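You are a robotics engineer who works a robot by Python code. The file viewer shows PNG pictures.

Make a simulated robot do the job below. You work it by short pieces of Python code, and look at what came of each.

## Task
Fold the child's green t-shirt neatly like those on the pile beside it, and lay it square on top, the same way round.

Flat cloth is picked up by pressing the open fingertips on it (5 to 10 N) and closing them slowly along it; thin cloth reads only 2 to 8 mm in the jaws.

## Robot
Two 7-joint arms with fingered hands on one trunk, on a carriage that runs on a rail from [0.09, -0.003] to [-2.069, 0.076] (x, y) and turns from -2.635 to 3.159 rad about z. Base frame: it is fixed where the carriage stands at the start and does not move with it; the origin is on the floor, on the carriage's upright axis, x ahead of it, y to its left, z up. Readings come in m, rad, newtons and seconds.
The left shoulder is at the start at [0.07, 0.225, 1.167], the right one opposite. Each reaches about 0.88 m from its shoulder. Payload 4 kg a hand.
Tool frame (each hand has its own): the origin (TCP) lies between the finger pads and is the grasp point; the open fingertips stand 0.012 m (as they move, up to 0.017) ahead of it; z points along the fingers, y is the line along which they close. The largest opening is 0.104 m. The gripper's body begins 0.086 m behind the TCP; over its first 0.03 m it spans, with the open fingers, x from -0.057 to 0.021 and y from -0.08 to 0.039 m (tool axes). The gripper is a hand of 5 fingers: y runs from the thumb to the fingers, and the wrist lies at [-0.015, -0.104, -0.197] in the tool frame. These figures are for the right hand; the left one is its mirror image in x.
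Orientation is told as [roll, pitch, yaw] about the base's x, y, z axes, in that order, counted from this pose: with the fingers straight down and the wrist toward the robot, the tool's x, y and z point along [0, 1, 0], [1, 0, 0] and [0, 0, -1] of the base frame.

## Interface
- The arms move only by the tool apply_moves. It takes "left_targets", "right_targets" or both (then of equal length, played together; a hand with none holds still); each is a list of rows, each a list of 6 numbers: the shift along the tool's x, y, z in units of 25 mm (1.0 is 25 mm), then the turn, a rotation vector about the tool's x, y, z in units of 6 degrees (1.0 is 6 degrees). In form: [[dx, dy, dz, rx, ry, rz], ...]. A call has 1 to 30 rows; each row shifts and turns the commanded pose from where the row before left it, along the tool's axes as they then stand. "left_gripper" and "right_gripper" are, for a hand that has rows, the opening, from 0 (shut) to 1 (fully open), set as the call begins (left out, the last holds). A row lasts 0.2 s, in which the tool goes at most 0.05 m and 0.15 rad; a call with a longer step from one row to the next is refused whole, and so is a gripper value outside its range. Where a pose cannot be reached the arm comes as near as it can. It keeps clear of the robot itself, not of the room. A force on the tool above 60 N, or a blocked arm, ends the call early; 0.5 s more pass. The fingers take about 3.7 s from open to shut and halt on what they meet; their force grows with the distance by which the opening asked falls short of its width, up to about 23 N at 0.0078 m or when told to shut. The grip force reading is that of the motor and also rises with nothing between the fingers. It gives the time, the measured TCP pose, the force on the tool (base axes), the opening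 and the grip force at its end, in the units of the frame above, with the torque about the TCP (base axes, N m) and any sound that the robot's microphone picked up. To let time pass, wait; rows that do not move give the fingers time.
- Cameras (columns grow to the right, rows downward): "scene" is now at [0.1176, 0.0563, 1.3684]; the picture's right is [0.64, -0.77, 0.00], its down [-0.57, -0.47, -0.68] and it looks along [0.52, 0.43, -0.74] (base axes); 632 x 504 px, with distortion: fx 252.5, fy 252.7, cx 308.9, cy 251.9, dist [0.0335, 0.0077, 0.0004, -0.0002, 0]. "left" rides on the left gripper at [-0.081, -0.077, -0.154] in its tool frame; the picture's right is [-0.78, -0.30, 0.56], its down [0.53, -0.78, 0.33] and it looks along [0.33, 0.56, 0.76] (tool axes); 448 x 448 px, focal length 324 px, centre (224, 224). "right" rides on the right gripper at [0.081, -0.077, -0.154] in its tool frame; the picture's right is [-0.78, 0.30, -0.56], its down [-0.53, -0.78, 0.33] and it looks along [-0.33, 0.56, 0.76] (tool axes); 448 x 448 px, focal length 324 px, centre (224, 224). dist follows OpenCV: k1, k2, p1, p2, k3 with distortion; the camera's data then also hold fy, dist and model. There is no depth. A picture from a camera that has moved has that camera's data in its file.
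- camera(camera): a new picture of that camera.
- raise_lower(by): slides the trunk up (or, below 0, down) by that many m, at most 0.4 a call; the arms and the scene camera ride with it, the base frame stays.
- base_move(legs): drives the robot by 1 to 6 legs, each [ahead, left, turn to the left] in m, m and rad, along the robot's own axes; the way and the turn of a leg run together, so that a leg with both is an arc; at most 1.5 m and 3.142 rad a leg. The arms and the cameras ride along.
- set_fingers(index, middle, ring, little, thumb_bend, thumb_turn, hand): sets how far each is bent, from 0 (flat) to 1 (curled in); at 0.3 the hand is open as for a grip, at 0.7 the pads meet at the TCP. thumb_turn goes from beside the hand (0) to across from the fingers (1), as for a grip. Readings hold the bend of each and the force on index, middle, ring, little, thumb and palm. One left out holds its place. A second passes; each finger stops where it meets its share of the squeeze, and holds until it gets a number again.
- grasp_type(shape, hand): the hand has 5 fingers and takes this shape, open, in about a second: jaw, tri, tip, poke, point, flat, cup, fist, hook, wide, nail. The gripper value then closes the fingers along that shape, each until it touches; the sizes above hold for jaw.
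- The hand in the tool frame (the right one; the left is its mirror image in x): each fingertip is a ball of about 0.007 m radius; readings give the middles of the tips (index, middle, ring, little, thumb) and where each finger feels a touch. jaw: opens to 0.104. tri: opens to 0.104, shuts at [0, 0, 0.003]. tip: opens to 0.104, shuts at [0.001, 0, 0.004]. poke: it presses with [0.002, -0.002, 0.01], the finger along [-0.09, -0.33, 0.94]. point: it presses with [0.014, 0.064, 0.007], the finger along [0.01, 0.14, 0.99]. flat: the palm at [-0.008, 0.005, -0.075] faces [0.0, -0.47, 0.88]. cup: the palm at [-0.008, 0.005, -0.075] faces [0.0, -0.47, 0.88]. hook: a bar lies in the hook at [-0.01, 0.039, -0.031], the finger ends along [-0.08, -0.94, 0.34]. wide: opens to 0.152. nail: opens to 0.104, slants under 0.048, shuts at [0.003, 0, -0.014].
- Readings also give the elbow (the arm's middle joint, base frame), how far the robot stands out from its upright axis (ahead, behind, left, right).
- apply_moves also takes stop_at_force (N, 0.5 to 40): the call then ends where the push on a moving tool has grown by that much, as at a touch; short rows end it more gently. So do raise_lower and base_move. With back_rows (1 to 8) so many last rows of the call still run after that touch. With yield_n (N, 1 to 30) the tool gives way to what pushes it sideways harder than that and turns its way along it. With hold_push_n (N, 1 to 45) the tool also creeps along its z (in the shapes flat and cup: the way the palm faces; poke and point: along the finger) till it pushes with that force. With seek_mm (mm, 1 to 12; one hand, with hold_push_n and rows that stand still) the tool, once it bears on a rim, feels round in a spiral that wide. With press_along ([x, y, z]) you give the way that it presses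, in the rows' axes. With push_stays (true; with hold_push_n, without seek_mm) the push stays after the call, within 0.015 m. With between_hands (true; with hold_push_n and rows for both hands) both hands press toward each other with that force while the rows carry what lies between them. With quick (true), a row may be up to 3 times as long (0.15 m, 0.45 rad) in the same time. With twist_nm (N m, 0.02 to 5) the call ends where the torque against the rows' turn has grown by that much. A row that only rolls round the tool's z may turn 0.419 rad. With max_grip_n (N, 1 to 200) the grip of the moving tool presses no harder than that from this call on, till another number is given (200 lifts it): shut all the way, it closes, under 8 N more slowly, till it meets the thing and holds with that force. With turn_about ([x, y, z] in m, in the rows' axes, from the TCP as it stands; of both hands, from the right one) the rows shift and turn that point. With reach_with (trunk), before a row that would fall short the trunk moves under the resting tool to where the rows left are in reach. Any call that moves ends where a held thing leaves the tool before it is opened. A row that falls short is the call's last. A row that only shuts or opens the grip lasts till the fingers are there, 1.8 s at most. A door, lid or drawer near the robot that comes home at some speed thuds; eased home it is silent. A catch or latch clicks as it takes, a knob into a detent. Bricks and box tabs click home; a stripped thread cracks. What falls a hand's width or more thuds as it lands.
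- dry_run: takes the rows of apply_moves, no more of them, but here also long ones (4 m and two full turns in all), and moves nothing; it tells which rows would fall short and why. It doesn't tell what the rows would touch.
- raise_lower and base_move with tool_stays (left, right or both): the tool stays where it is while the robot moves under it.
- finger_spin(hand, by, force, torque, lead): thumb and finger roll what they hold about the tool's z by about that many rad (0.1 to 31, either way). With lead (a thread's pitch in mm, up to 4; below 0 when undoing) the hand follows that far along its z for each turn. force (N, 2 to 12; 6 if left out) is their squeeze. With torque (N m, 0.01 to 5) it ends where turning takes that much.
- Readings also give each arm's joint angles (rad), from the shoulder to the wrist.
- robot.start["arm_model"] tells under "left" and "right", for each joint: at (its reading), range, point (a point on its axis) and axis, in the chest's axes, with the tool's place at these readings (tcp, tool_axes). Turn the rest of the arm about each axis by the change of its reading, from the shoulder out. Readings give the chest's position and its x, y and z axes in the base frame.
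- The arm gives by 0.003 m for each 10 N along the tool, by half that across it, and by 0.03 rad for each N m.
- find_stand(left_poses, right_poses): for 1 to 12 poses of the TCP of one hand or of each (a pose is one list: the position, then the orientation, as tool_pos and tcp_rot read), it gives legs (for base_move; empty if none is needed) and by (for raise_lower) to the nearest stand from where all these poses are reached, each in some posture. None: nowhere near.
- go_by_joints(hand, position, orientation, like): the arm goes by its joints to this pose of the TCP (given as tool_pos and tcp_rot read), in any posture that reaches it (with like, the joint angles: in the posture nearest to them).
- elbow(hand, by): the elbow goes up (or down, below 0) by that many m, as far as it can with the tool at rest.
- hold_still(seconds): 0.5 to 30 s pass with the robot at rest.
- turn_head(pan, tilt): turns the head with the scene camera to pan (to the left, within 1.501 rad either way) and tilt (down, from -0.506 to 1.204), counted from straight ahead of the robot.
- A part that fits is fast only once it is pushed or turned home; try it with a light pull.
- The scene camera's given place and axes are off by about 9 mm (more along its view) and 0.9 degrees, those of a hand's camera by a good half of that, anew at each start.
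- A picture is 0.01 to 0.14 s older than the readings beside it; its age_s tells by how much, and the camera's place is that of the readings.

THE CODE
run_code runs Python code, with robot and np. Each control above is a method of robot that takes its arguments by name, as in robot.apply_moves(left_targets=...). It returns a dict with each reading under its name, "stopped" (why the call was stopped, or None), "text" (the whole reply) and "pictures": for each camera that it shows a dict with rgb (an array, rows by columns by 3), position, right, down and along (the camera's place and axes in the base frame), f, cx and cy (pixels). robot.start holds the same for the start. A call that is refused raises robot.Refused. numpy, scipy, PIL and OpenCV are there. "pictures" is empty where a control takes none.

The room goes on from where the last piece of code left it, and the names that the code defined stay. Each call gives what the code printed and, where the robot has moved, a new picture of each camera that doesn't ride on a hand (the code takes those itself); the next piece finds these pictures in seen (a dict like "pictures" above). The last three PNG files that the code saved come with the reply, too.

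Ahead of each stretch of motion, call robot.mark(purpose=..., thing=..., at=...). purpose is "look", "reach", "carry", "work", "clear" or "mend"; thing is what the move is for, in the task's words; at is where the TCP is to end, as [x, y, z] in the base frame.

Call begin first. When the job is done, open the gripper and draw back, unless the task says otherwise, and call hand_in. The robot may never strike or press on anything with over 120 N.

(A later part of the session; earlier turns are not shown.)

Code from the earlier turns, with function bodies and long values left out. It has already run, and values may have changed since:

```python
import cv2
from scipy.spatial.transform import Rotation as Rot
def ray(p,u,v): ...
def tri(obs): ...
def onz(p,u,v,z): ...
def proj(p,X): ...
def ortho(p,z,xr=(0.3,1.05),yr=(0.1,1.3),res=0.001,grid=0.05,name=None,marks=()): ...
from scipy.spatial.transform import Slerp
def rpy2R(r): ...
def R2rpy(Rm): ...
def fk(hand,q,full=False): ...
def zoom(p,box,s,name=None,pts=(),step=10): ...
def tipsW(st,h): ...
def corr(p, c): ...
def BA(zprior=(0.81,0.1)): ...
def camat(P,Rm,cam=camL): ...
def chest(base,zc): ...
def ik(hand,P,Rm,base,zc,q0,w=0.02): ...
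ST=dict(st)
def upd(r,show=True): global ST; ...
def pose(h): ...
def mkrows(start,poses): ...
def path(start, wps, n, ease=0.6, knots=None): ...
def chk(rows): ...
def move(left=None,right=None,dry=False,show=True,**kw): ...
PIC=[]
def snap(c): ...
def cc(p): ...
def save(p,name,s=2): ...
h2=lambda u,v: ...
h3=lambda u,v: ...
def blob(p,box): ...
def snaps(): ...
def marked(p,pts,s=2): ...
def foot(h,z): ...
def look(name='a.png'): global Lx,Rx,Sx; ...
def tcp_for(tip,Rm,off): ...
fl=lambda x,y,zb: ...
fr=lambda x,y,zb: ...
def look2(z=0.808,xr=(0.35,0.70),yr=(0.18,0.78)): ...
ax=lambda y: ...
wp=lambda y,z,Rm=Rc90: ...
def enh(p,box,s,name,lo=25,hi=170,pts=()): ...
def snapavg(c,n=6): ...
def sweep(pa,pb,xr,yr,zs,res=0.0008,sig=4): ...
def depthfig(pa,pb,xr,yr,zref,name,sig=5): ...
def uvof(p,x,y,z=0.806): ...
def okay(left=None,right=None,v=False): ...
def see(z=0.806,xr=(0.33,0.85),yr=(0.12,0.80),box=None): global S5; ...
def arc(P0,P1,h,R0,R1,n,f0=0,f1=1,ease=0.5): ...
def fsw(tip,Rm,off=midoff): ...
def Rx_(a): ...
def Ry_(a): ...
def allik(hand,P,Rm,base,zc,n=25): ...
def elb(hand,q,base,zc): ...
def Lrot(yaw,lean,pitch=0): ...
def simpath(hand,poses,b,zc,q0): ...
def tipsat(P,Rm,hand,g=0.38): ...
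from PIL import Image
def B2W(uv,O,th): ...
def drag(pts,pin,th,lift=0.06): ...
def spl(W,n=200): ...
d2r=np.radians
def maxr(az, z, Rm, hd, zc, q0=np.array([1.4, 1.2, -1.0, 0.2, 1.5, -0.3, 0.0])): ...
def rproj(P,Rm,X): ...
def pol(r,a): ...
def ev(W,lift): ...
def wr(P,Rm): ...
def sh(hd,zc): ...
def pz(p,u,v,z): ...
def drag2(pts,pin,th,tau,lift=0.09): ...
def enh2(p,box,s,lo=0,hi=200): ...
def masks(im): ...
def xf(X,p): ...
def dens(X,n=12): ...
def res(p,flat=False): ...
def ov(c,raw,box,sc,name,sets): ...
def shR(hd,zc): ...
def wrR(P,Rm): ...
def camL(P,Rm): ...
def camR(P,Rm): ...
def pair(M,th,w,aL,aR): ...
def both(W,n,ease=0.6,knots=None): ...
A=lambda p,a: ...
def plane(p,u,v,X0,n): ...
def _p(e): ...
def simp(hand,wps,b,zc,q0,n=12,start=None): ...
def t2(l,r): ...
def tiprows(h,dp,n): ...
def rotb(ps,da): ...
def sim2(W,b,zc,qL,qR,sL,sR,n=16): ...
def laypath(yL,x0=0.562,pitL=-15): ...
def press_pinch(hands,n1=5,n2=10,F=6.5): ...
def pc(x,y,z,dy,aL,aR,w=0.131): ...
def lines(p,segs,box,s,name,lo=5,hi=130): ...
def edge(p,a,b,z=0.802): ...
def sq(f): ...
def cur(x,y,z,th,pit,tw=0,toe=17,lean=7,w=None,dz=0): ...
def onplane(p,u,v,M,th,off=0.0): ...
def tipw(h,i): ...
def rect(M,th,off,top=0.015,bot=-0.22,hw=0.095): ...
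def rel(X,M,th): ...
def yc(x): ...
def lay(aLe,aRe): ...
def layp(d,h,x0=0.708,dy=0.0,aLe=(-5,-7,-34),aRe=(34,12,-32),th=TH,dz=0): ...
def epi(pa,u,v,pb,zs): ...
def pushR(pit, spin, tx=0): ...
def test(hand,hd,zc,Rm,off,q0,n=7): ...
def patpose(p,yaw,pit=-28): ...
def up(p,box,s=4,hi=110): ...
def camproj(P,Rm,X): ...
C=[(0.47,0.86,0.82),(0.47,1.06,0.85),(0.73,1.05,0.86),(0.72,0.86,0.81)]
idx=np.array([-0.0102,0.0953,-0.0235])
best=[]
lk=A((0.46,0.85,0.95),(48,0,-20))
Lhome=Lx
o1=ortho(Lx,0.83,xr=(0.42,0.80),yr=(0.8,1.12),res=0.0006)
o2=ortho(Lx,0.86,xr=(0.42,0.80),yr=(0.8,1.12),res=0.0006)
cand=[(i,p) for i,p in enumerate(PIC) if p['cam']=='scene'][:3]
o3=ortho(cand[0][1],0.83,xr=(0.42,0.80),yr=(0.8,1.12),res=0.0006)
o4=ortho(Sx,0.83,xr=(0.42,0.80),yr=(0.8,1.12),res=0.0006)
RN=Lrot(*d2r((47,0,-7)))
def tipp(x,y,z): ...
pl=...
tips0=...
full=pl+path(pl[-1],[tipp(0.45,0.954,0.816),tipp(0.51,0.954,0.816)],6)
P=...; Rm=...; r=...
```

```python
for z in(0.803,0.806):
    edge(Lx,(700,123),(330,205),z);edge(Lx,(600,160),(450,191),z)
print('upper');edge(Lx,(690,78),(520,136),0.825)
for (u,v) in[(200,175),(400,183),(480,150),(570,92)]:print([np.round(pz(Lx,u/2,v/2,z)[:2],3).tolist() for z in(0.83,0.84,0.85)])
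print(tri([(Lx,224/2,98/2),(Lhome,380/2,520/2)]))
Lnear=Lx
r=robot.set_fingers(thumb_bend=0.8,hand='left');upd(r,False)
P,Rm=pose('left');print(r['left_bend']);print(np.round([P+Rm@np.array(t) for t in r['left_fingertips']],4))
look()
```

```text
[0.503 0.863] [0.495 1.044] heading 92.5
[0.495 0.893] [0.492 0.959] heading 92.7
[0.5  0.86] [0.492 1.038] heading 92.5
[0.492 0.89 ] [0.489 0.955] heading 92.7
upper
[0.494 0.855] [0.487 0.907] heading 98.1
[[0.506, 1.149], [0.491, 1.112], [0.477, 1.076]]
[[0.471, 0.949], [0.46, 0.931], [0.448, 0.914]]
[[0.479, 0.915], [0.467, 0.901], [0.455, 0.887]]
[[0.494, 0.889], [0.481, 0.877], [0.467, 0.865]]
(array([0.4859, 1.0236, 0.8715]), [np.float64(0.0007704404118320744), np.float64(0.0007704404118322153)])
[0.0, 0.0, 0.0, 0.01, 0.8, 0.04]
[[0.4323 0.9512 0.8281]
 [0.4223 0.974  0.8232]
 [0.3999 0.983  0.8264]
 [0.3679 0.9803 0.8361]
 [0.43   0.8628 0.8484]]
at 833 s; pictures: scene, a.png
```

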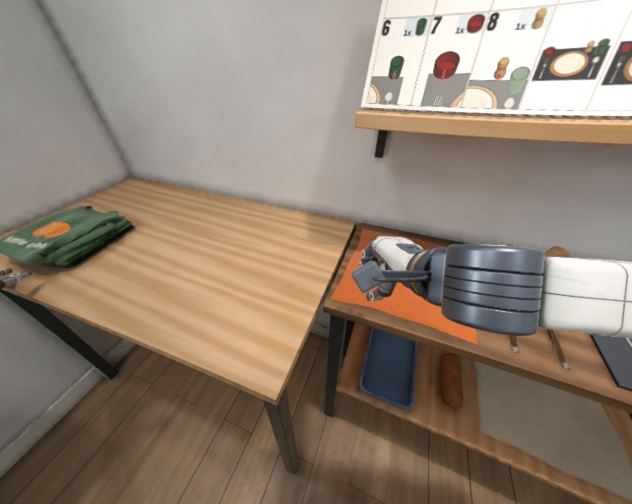

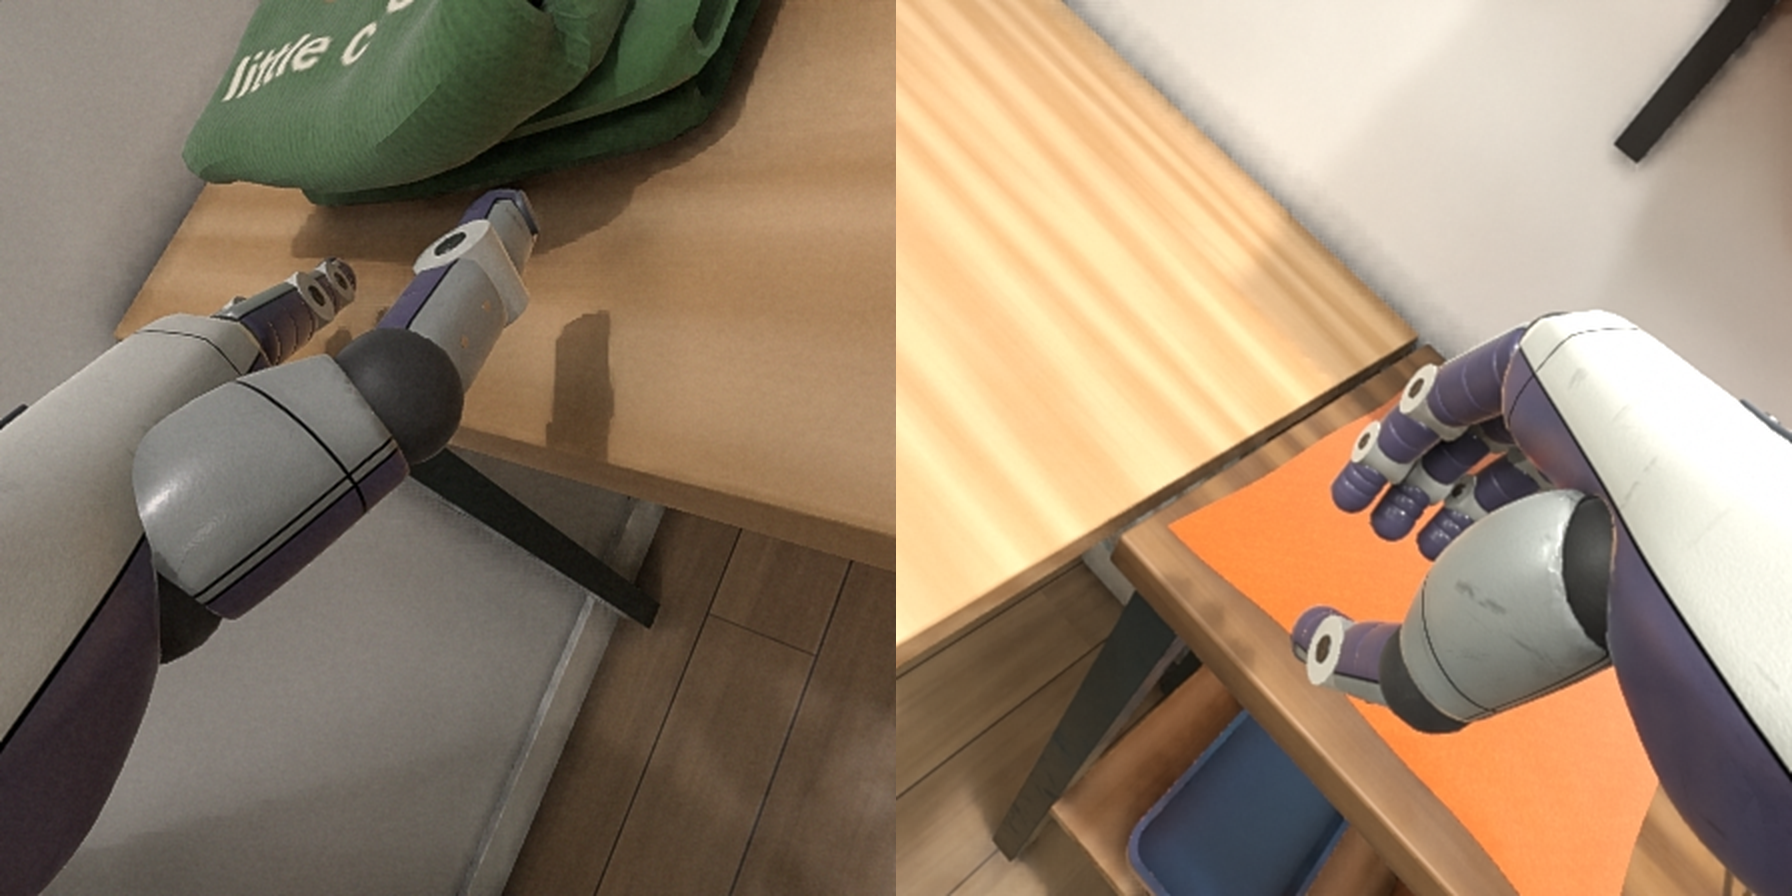

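```python
fdir=np.array([0,0.883,0.469]);ndir=np.array([0,-0.469,0.883]);xdir=np.array([1.,0,0])
def shake(beta,hd=2.5,tilt=0):
    # palm normal toward +x (heading hd), fingers along +y tilted down by beta, little finger below
    b_=d2r(beta);N=np.array([1.,0,0]);F=np.array([0,np.cos(b_),-np.sin(b_)]);Xd=np.array([0,-np.sin(b_),-np.cos(b_)])
    Rm=np.c_[Xd,F,N]@np.linalg.inv(np.c_[xdir,fdir,ndir])
    Rm=Rot.from_rotvec([0,0,d2r(hd)]).as_matrix()@Rot.from_rotvec([0,d2r(tilt),0]).as_matrix()@Rm
    return Rot.from_matrix(Rm).as_matrix(),np.linalg.det(Rm)
tipsF=np.array(ST['left_fingertips']);print(tipsF,tipsF@ndir)
for beta in(12,18,25):
    Rm,dt=shake(beta)
    rel=np.array([Rm@t for t in tipsF]);rel-=rel[3]
    print(beta,round(dt,2),np.round(rel,3).tolist())
    for hd,zc in((0.147,1.105),(0.147,1.0),(0.0,1.0)):
        ps=[(np.array([x,0.975,0.813])-Rm@tipsF[3],Rm) for x in(0.425,0.47,0.51)]
        pp=path(pose('left'),[ps[0]],8)+ps[1:]
        o=simpath('left',pp,(0.0889,-0.0028,hd),zc,ST['left_joint angles'])
        print('   ',hd,zc,round(max(a[1] for a in o),4),np.round(o[-3][0],2),np.round(o[-1][0],2),np.round(o[-1][3],2),np.round(wr(*ps[-1]),3),round(np.linalg.norm(wr(*ps[-1])-sh(hd,zc)),3))
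```

```text
[[-0.0123  0.0969 -0.0254]
 [ 0.0106  0.106  -0.0193]
 [ 0.0331  0.0977 -0.0235]
 [ 0.0546  0.0751 -0.036 ]
 [-0.0711  0.0338 -0.0537]] [-0.0679 -0.0668 -0.0666 -0.067  -0.0633]
12 1.0 [[-0.003, 0.038, 0.06], [-0.002, 0.043, 0.036], [-0.001, 0.03, 0.016], [0.0, 0.0, 0.0], [0.005, -0.017, 0.132]]
    0.147 1.105 0.0003 [ 0.49  1.25 -0.72  0.88  2.84  0.53  0.44] [ 0.9   0.95 -0.79  0.43  2.69  0.38  0.29] [0.26 0.52 0.99] [0.461 0.752 0.9  ] 0.654
    0.147 1.0 0.0005 [ 0.26  1.29 -0.14  1.07  0.01 -0.6   2.98] [ 0.8   1.03 -0.32  0.75 -0.14 -0.55  2.74] [0.23 0.54 0.89] [0.461 0.752 0.9  ] 0.629
    0.0 1.0 0.0083 [-1.09  2.27 -0.96  1.08  2.84  0.54  2.46] [-1.13  2.22 -0.69  0.83  2.84  0.31  2.27] [0.34 0.5  1.07] [0.461 0.752 0.9  ] 0.618
18 1.0 [[-0.003, 0.044, 0.056], [-0.002, 0.047, 0.031], [-0.001, 0.031, 0.012], [0.0, 0.0, 0.0], [0.004, -0.004, 0.133]]
    0.147 1.105 0.0039 [ 0.4   0.86  0.33  0.84  2.84  0.42 -0.55] [ 0.93  0.71  0.67  0.4   2.47  0.23 -0.94] [0.3  0.49 0.97] [0.461 0.763 0.923] 0.655
    0.147 1.0 0.0003 [ 0.51  1.4  -0.52  1.04  0.28 -0.59  2.98] [ 0.95  1.09 -0.59  0.7   0.15 -0.57  2.7 ] [0.23 0.54 0.92] [0.461 0.763 0.923] 0.634
    0.0 1.0 0.0055 [-1.13  2.31 -0.99  1.07  2.84  0.46  2.6 ] [-1.13  2.24 -0.7   0.8   2.84  0.2   2.35] [0.35 0.5  1.07] [0.461 0.763 0.923] 0.624
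25 1.0 [[-0.003, 0.05, 0.05], [-0.002, 0.05, 0.025], [-0.001, 0.032, 0.009], [0.0, 0.0, 0.0], [0.003, 0.013, 0.133]]
    0.147 1.105 0.0086 [ 1.58  1.24 -2.55  0.7   2.84  0.22  1.41] [ 1.13  0.94 -1.05  0.22  0.49 -0.28  2.71] [0.28 0.52 1.02] [0.46  0.778 0.948] 0.661
    0.147 1.0 0.0 [ 1.37  1.45 -1.52  0.96  0.62 -0.54  2.91] [ 1.42  1.15 -1.51  0.58  0.71 -0.5   2.76] [0.23 0.55 0.98] [0.46  0.778 0.948] 0.644
    0.0 1.0 0.0004 [-0.73  2.12 -0.79  1.    2.84  0.22  2.06] [-1.13  2.19 -0.6   0.7   2.84  0.05  2.31] [0.34 0.51 1.07] [0.46  0.778 0.948] 0.634
at 833 s; pictures: none, as the robot has not moved
```

```python
def shp(x,Rm,y=0.975,z=0.8135): return (np.array([x,y,z])-Rm@tipsF[3],Rm)
for beta,tilt in((12,0),(12,10),(15,10),(12,18),(18,15)):
    Rm,_=shake(beta,2.5,tilt)
    pre=shp(0.425,Rm)
    Rmid=Slerp([0,1],Rot.from_matrix([pose('left')[1],Rm]))(0.55).as_matrix()
    mid=(np.array([0.385,0.975,0.84])-Rmid@tipsF[3],Rmid)
    pl=path(pose('left'),[mid,pre],16)
    full=pl+path(pre,[shp(0.515,Rm)],6)
    print(beta,tilt,chk(mkrows(pose('left'),pl)),np.round([pre[0]+Rm@t for t in tipsF],3).tolist(),'min z',round(min((p[0]+p[1]@t)[2] for p in pl for t in tipsF),3),'max x',round(max((p[0]+p[1]@t)[0] for p in pl for t in tipsF),3))
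    okay(full,None,True)
```

```text
12 0 (np.float64(0.0145), np.float64(0.161)) [[0.422, 1.013, 0.874], [0.423, 1.018, 0.849], [0.424, 1.005, 0.829], [0.425, 0.975, 0.814], [0.43, 0.958, 0.946]] min z 0.814 max x 0.457
    left hand would fall short: row 7 (row 7: the arm can't take that pose from this posture; short by 0.006 m and 0.07 rad; another posture of the arm reaches the last pose; with reach_with the robot looks for a place from which the 
12 10 (np.float64(0.0142), np.float64(0.15)) [[0.433, 1.013, 0.873], [0.43, 1.019, 0.849], [0.427, 1.005, 0.829], [0.425, 0.975, 0.814], [0.452, 0.959, 0.943]] min z 0.814 max x 0.464
    ok
15 10 (np.float64(0.0144), np.float64(0.151)) [[0.432, 1.016, 0.871], [0.429, 1.021, 0.846], [0.427, 1.006, 0.827], [0.425, 0.975, 0.814], [0.452, 0.965, 0.944]] min z 0.814 max x 0.465
    left hand would fall short: row 22 (row 22: the arm is stretched; short by 0.005 m and 0.0 rad; the last pose is in reach with the trunk moved by -0.05 m; with reach_with the robot looks for a place from which the rows are in reac
12 18 (np.float64(0.0141), np.float64(0.141)) [[0.441, 1.013, 0.871], [0.434, 1.019, 0.847], [0.429, 1.005, 0.828], [0.425, 0.975, 0.814], [0.47, 0.959, 0.938]] min z 0.814 max x 0.472
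    left hand would fall short: row 21, 22 (row 21: joint 4 at its end (1 is at the shoulder); short by 0.004 m and 0.0 rad; the last pose is in reach with the trunk moved by -0.05 m; with reach_with the robot looks for a place from w
18 15 (np.float64(0.0145), np.float64(0.147)) [[0.437, 1.019, 0.868], [0.431, 1.022, 0.843], [0.427, 1.006, 0.825], [0.425, 0.975, 0.814], [0.463, 0.973, 0.941]] min z 0.814 max x 0.471
    left hand would fall short: row 21, 22 (row 21: joint 4 at its end (1 is at the shoulder); short by 0.009 m and 0.0 rad; the last pose is in reach with the trunk moved by -0.05 m; with reach_with the robot looks for a place from w
at 833 s; pictures: scene
```

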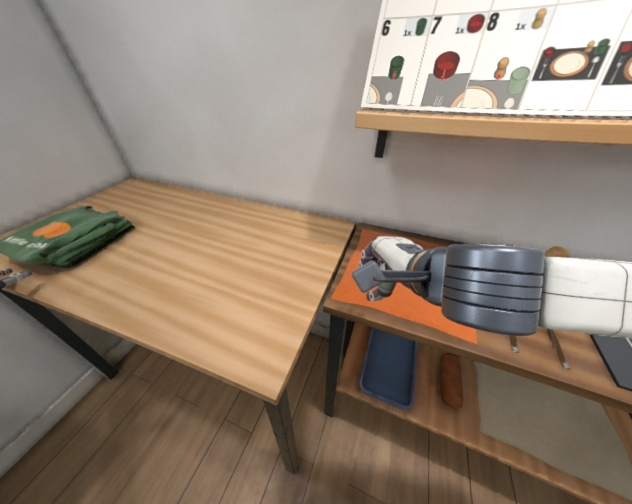

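```python
RS,_=shake(12,2.5,9)
pre=shp(0.428,RS,0.968)
Rmid=Slerp([0,1],Rot.from_matrix([pose('left')[1],RS]))(0.55).as_matrix()
mid=(np.array([0.378,0.972,0.84])-Rmid@tipsF[3],Rmid)
pl=path(pose('left'),[mid,pre],19,0.5)
print(chk(mkrows(pose('left'),pl)))
for p in pl[1::2]: print(np.round([p[0]+p[1]@t for t in tipsF[[0,1,3,4]]],3).tolist())
full=pl+path(pre,[shp(0.515,RS,0.968)],6)
ok_=okay(full,None,True)
```

```text
(np.float64(0.0112), np.float64(0.122))
[[0.435, 0.957, 0.839], [0.424, 0.979, 0.832], [0.368, 0.982, 0.84], [0.437, 0.869, 0.861]]
[[0.437, 0.965, 0.852], [0.424, 0.985, 0.844], [0.368, 0.982, 0.844], [0.444, 0.878, 0.878]]
[[0.437, 0.973, 0.865], [0.424, 0.992, 0.854], [0.369, 0.982, 0.846], [0.451, 0.889, 0.896]]
[[0.435, 0.98, 0.876], [0.422, 0.996, 0.862], [0.372, 0.978, 0.845], [0.455, 0.9, 0.914]]
[[0.433, 0.985, 0.883], [0.421, 0.999, 0.865], [0.377, 0.973, 0.841], [0.456, 0.91, 0.928]]
[[0.431, 0.989, 0.885], [0.42, 1.0, 0.865], [0.386, 0.968, 0.834], [0.455, 0.92, 0.938]]
[[0.43, 0.995, 0.883], [0.422, 1.004, 0.861], [0.398, 0.966, 0.827], [0.454, 0.931, 0.943]]
[[0.432, 1.001, 0.879], [0.426, 1.008, 0.856], [0.411, 0.967, 0.82], [0.453, 0.941, 0.944]]
[[0.434, 1.005, 0.875], [0.43, 1.011, 0.851], [0.423, 0.968, 0.815], [0.453, 0.949, 0.944]]
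    ok
at 833 s; pictures: scene
```

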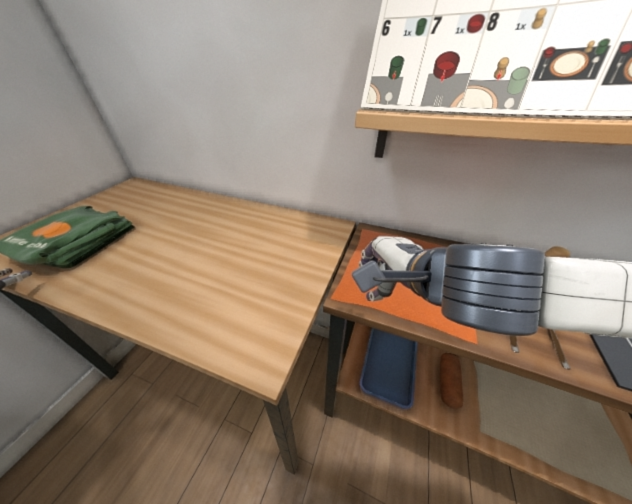

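```python
robot.mark(purpose='reach',thing='the folded green t-shirt on the pile',at=np.round(pre[0],3).tolist())
r=move(left=pl)
P,Rm=pose('left');print(r['left_bend']);print(np.round([P+Rm@np.array(t) for t in r['left_fingertips']],4),r['left_elbow'])
look()
Lsq0,Ssq0=Lx,Sx
Image.fromarray(Sx['rgb'][180:310,0:160]).resize((1280,1040),Image.BICUBIC).save('z.png')
```

```text
t 838.4 stopped: None base [0.0889, -0.0028, 0.147] chest [0.0895, -0.0035, 1.1057]
  left [0.5051, 0.9346, 0.8664] [-1.335, 0.11, 2.131] F [0.2, 0.0, 0.2] w 0.0831 g 0.1 ff [0.0, 0.1, 0.1, 0.1, 0.1, 0.1] q [0.356, 1.07, -0.159, 0.883, -0.213, -0.532, 2.892]
  right [0.5499, 0.0498, 0.9707] [0.178, -0.257, 0.394] F [-1.1, 0.6, -0.1] w 0.0304 g 0.1 ff [0.0, 0.0, 0.1, 0.1, 0.0, 0.0] q [1.581, 0.667, -1.491, 2.36, 0.752, -1.367, 1.559]
  >> left joints allow a turn about the tool's z of: [0.349, -1.396]
[0.0, 0.0, 0.0, 0.01, 0.84, 0.11]
[[0.4344 1.0063 0.8735]
 [0.4315 1.012  0.849 ]
 [0.4291 0.9981 0.8291]
 [0.4276 0.9683 0.8137]
 [0.4479 0.9475 0.9504]] [0.157, 0.534, 0.957]
at 838 s; pictures: scene, a.png, z.png
```

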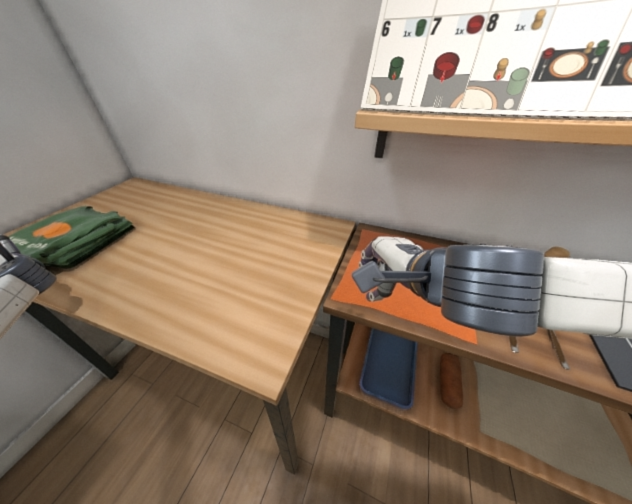

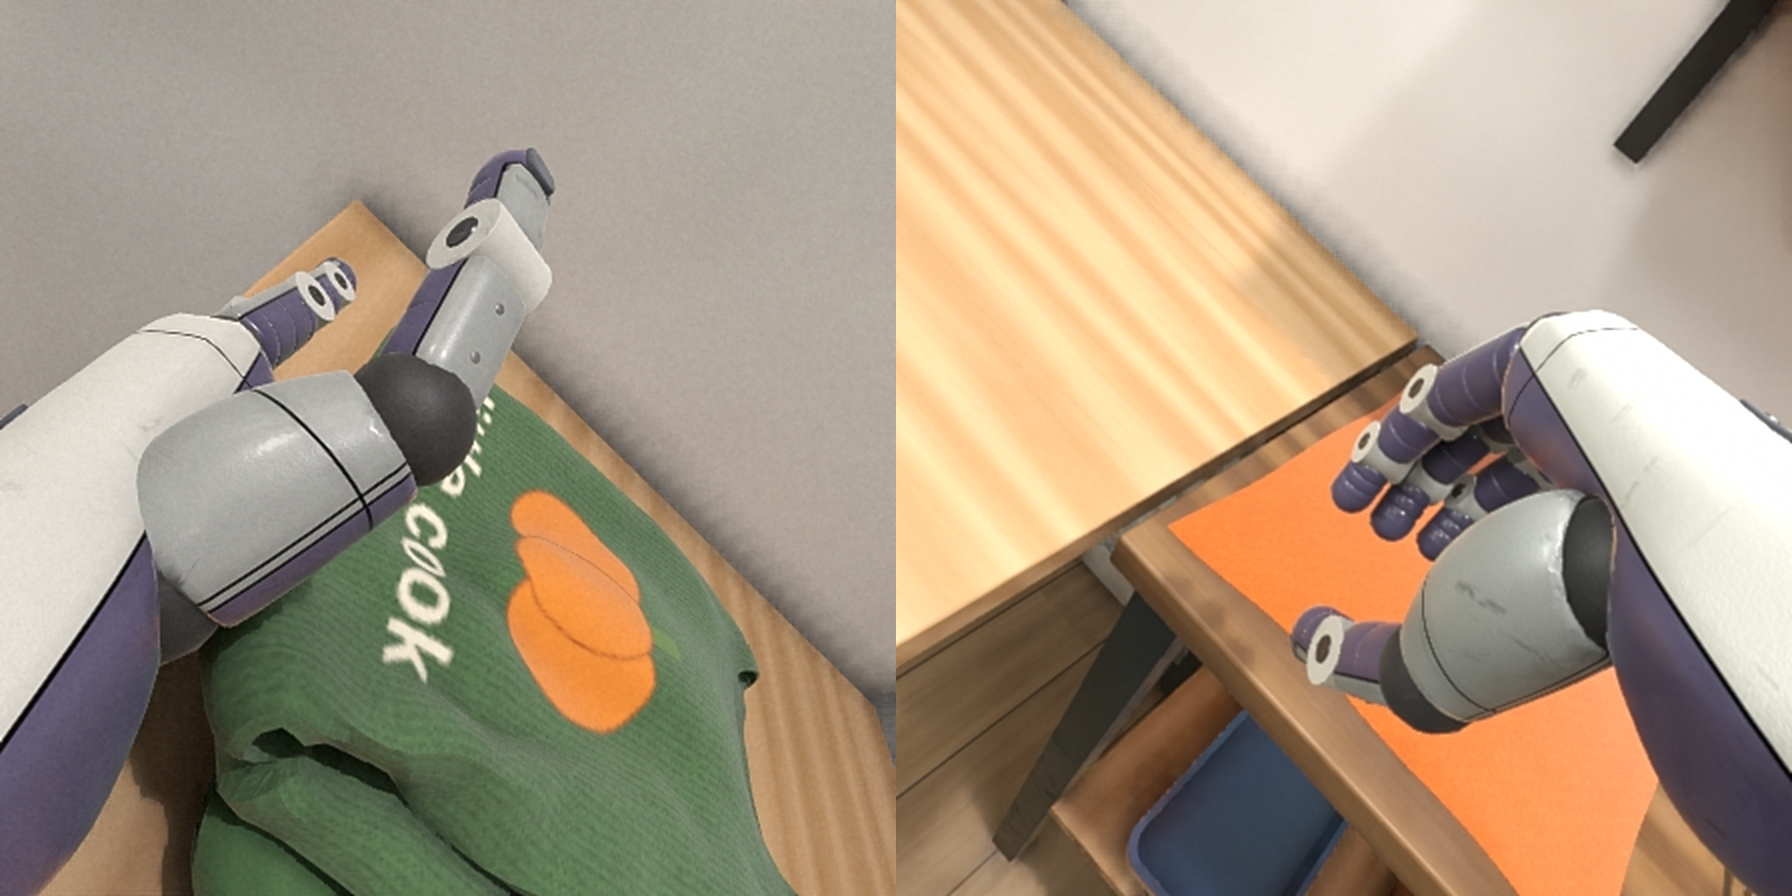

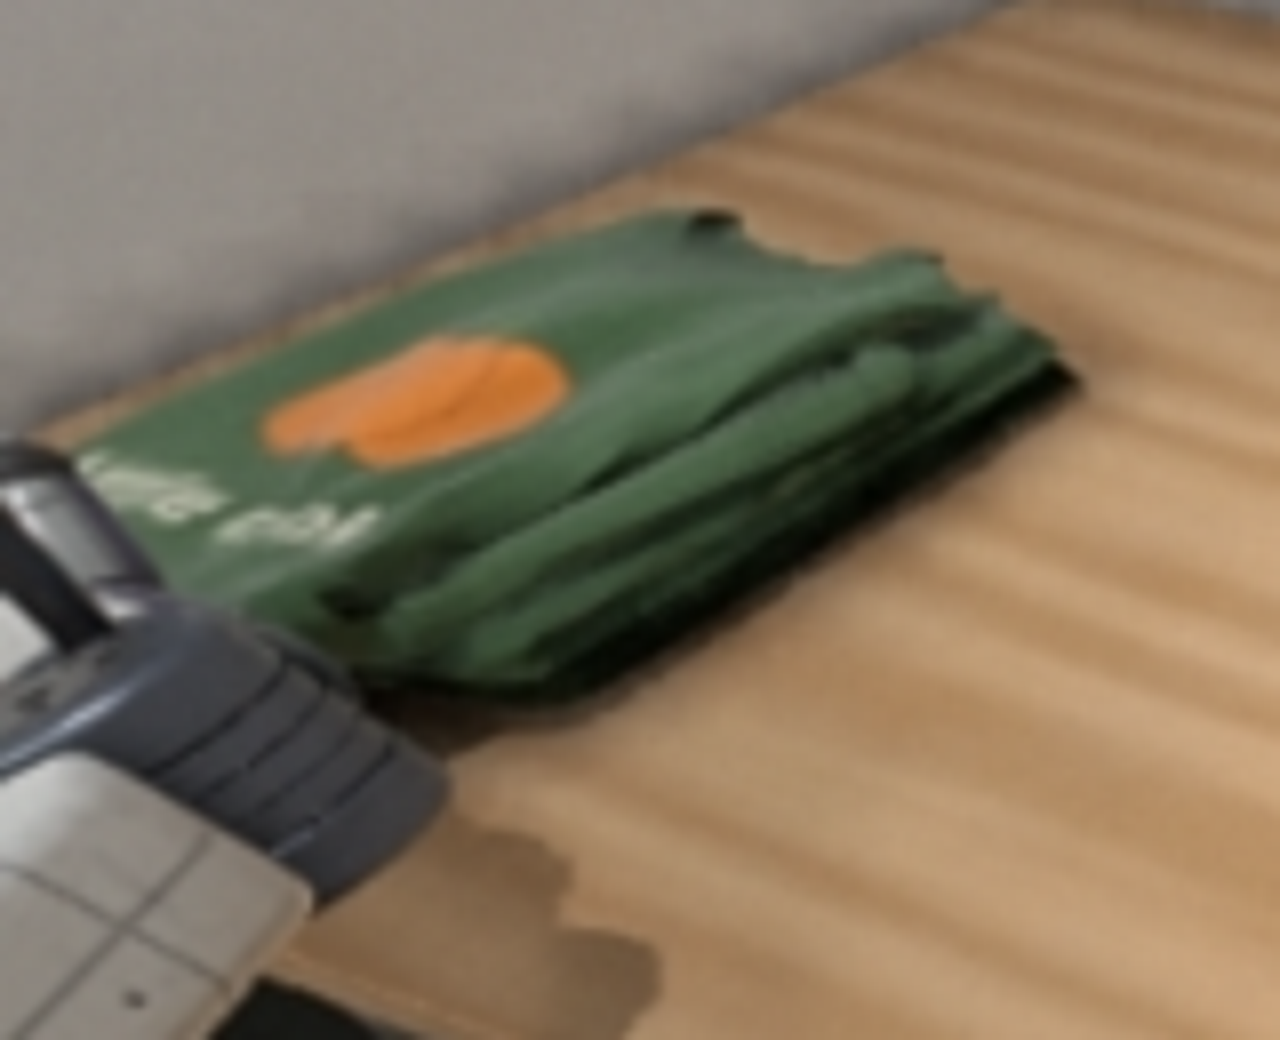

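```python
g=shp(0.460,RS,0.968)
robot.mark(purpose='work',thing='the folded green t-shirt on the pile',at=np.round(g[0],3).tolist())
pl=path(pose('left'),[g],9,0.3)
r=move(left=pl)
P,Rm=pose('left');print(np.round([P+Rm@np.array(t) for t in r['left_fingertips']],4))
look()
def cmp(Sa,Sb,La,Lb):
    a=[cv2.resize(p['rgb'][190:290,0:150],None,fx=6,fy=6,interpolation=cv2.INTER_CUBIC) for p in(Sa,Sb)]
    Image.fromarray(np.hstack(a)).save('z.png')
    o=[ortho(p,0.865,xr=(0.42,0.80),yr=(0.82,1.12),res=0.0005,grid=0.025) for p in(La,Lb)]
    Image.fromarray(np.hstack(o)).save('o.png')
cmp(Ssq0,Sx,Lsq0,Lx)
```

```text
t 840.5 stopped: None base [0.0889, -0.0028, 0.147] chest [0.0897, -0.0033, 1.1049]
  left [0.5384, 0.9346, 0.8654] [-1.335, 0.11, 2.131] F [-0.3, 0.2, 0.0] w 0.0831 g 0.1 ff [0.0, 0.0, 0.1, 0.0, 0.0, 0.0] q [0.531, 0.894, 0.054, 0.749, -0.344, -0.468, 2.62]
  right [0.55, 0.0499, 0.9705] [0.178, -0.257, 0.394] F [-1.1, 0.6, 0.1] w 0.0304 g 0.0 ff [0.1, 0.0, 0.0, 0.0, 0.1, 0.0] q [1.583, 0.667, -1.491, 2.36, 0.754, -1.368, 1.559]
  >> left joints allow a turn about the tool's z of: [0.175, -1.222]
[[0.4677 1.0063 0.8725]
 [0.4648 1.012  0.848 ]
 [0.4624 0.9981 0.8281]
 [0.4609 0.9683 0.8127]
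 [0.4812 0.9475 0.9494]]
at 840 s; pictures: scene, a.png, z.png, o.png
```

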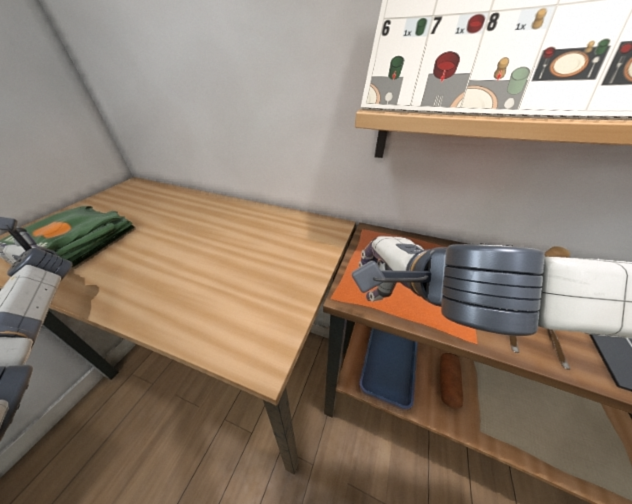

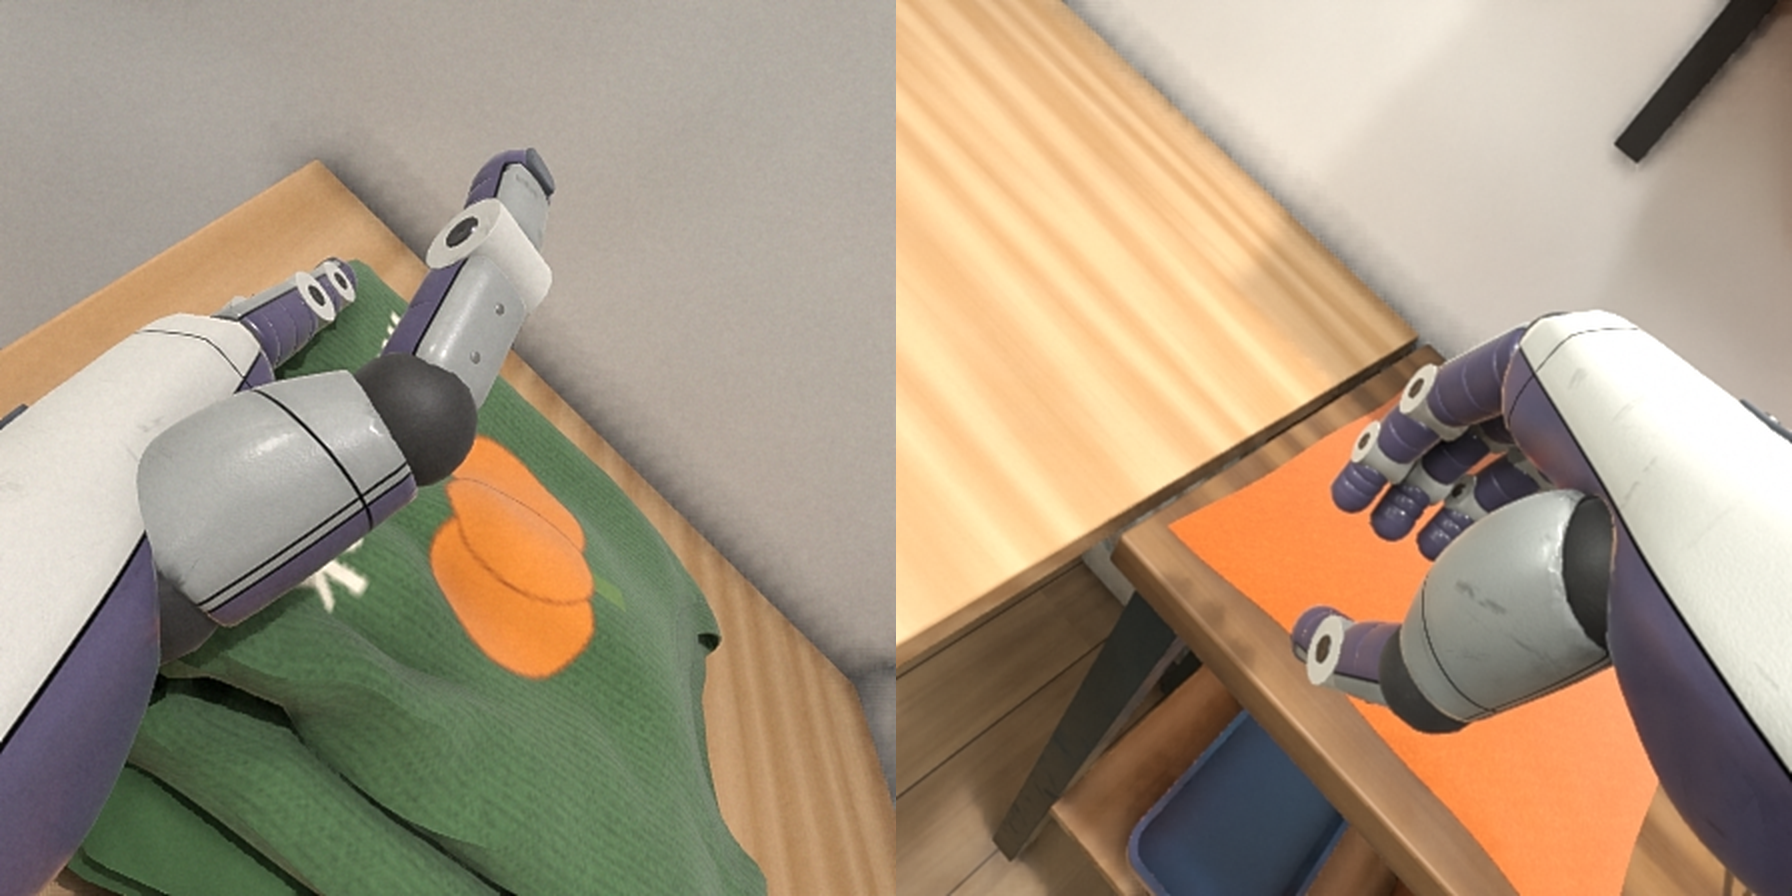

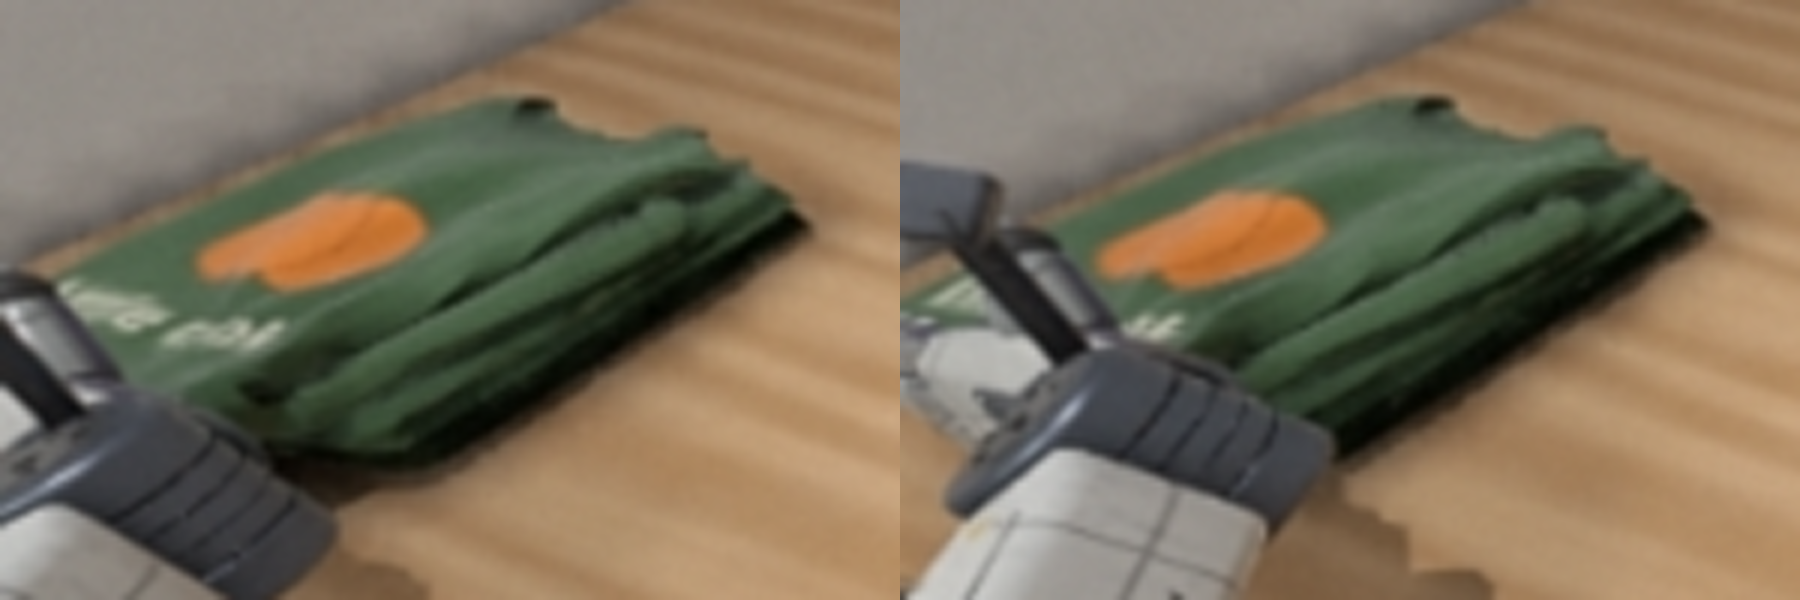

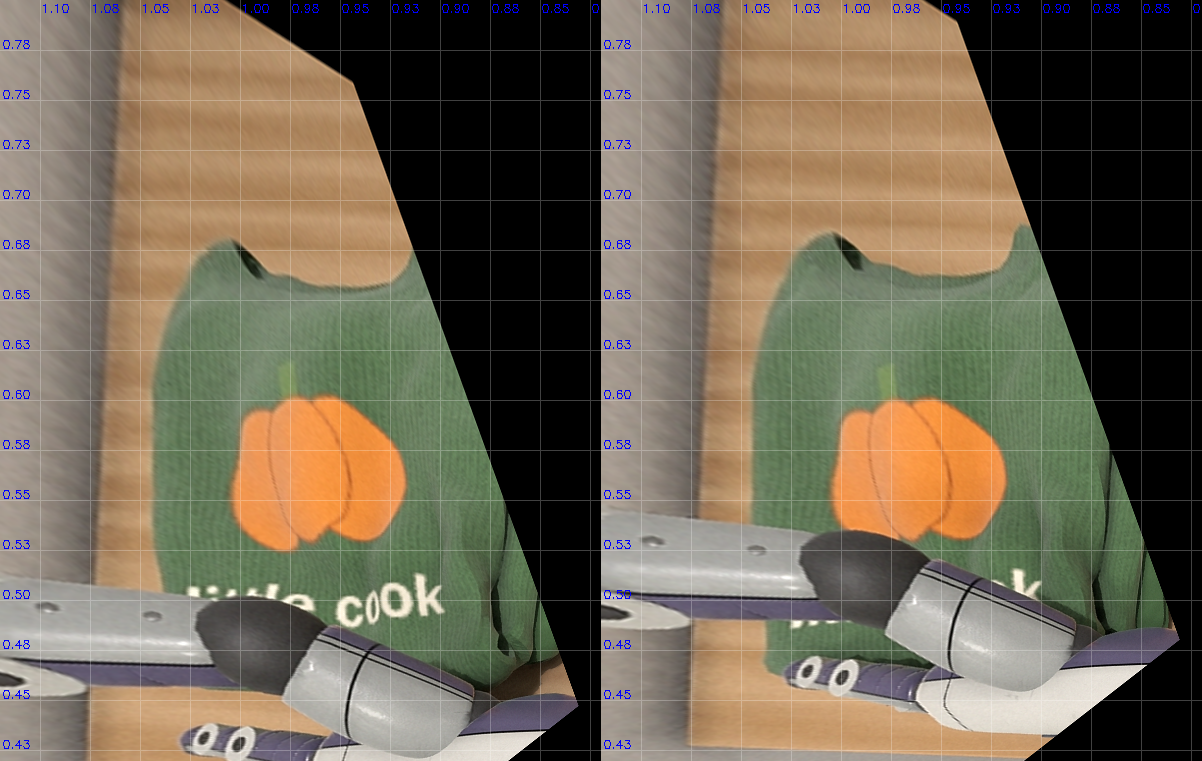

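```python
g=shp(0.475,RS,0.968,0.814)
pl=path(pose('left'),[g],5,0.3)
r=move(left=pl)
P,Rm=pose('left');print(np.round([P+Rm@np.array(t) for t in r['left_fingertips']],4))
look()
cmp(Ssq0,Sx,Lsq0,Lx)
```

```text
t 841.8 stopped: None base [0.0889, -0.0028, 0.147] chest [0.0895, -0.0034, 1.1049]
  left [0.5522, 0.9344, 0.8661] [-1.327, 0.108, 2.14] F [-1.2, 0.2, 0.5] w 0.0831 g 0.1 ff [0.0, 0.0, 0.0, 0.1, 0.0, 0.0] q [0.614, 0.867, 0.031, 0.682, -0.389, -0.464, 2.609]
  right [0.5498, 0.0498, 0.9706] [0.18, -0.257, 0.393] F [-1.2, 0.6, 0.0] w 0.0304 g 0.0 ff [0.0, 0.1, 0.0, 0.0, 0.1, 0.0] q [1.583, 0.667, -1.491, 2.36, 0.754, -1.368, 1.559]
  >> left joints allow a turn about the tool's z of: [0.175, -1.047]
[[0.481  1.0055 0.8736]
 [0.4778 1.0112 0.8491]
 [0.4754 0.9972 0.8293]
 [0.474  0.9673 0.814 ]
 [0.4956 0.947  0.9505]]
at 842 s; pictures: scene, a.png, z.png, o.png
```

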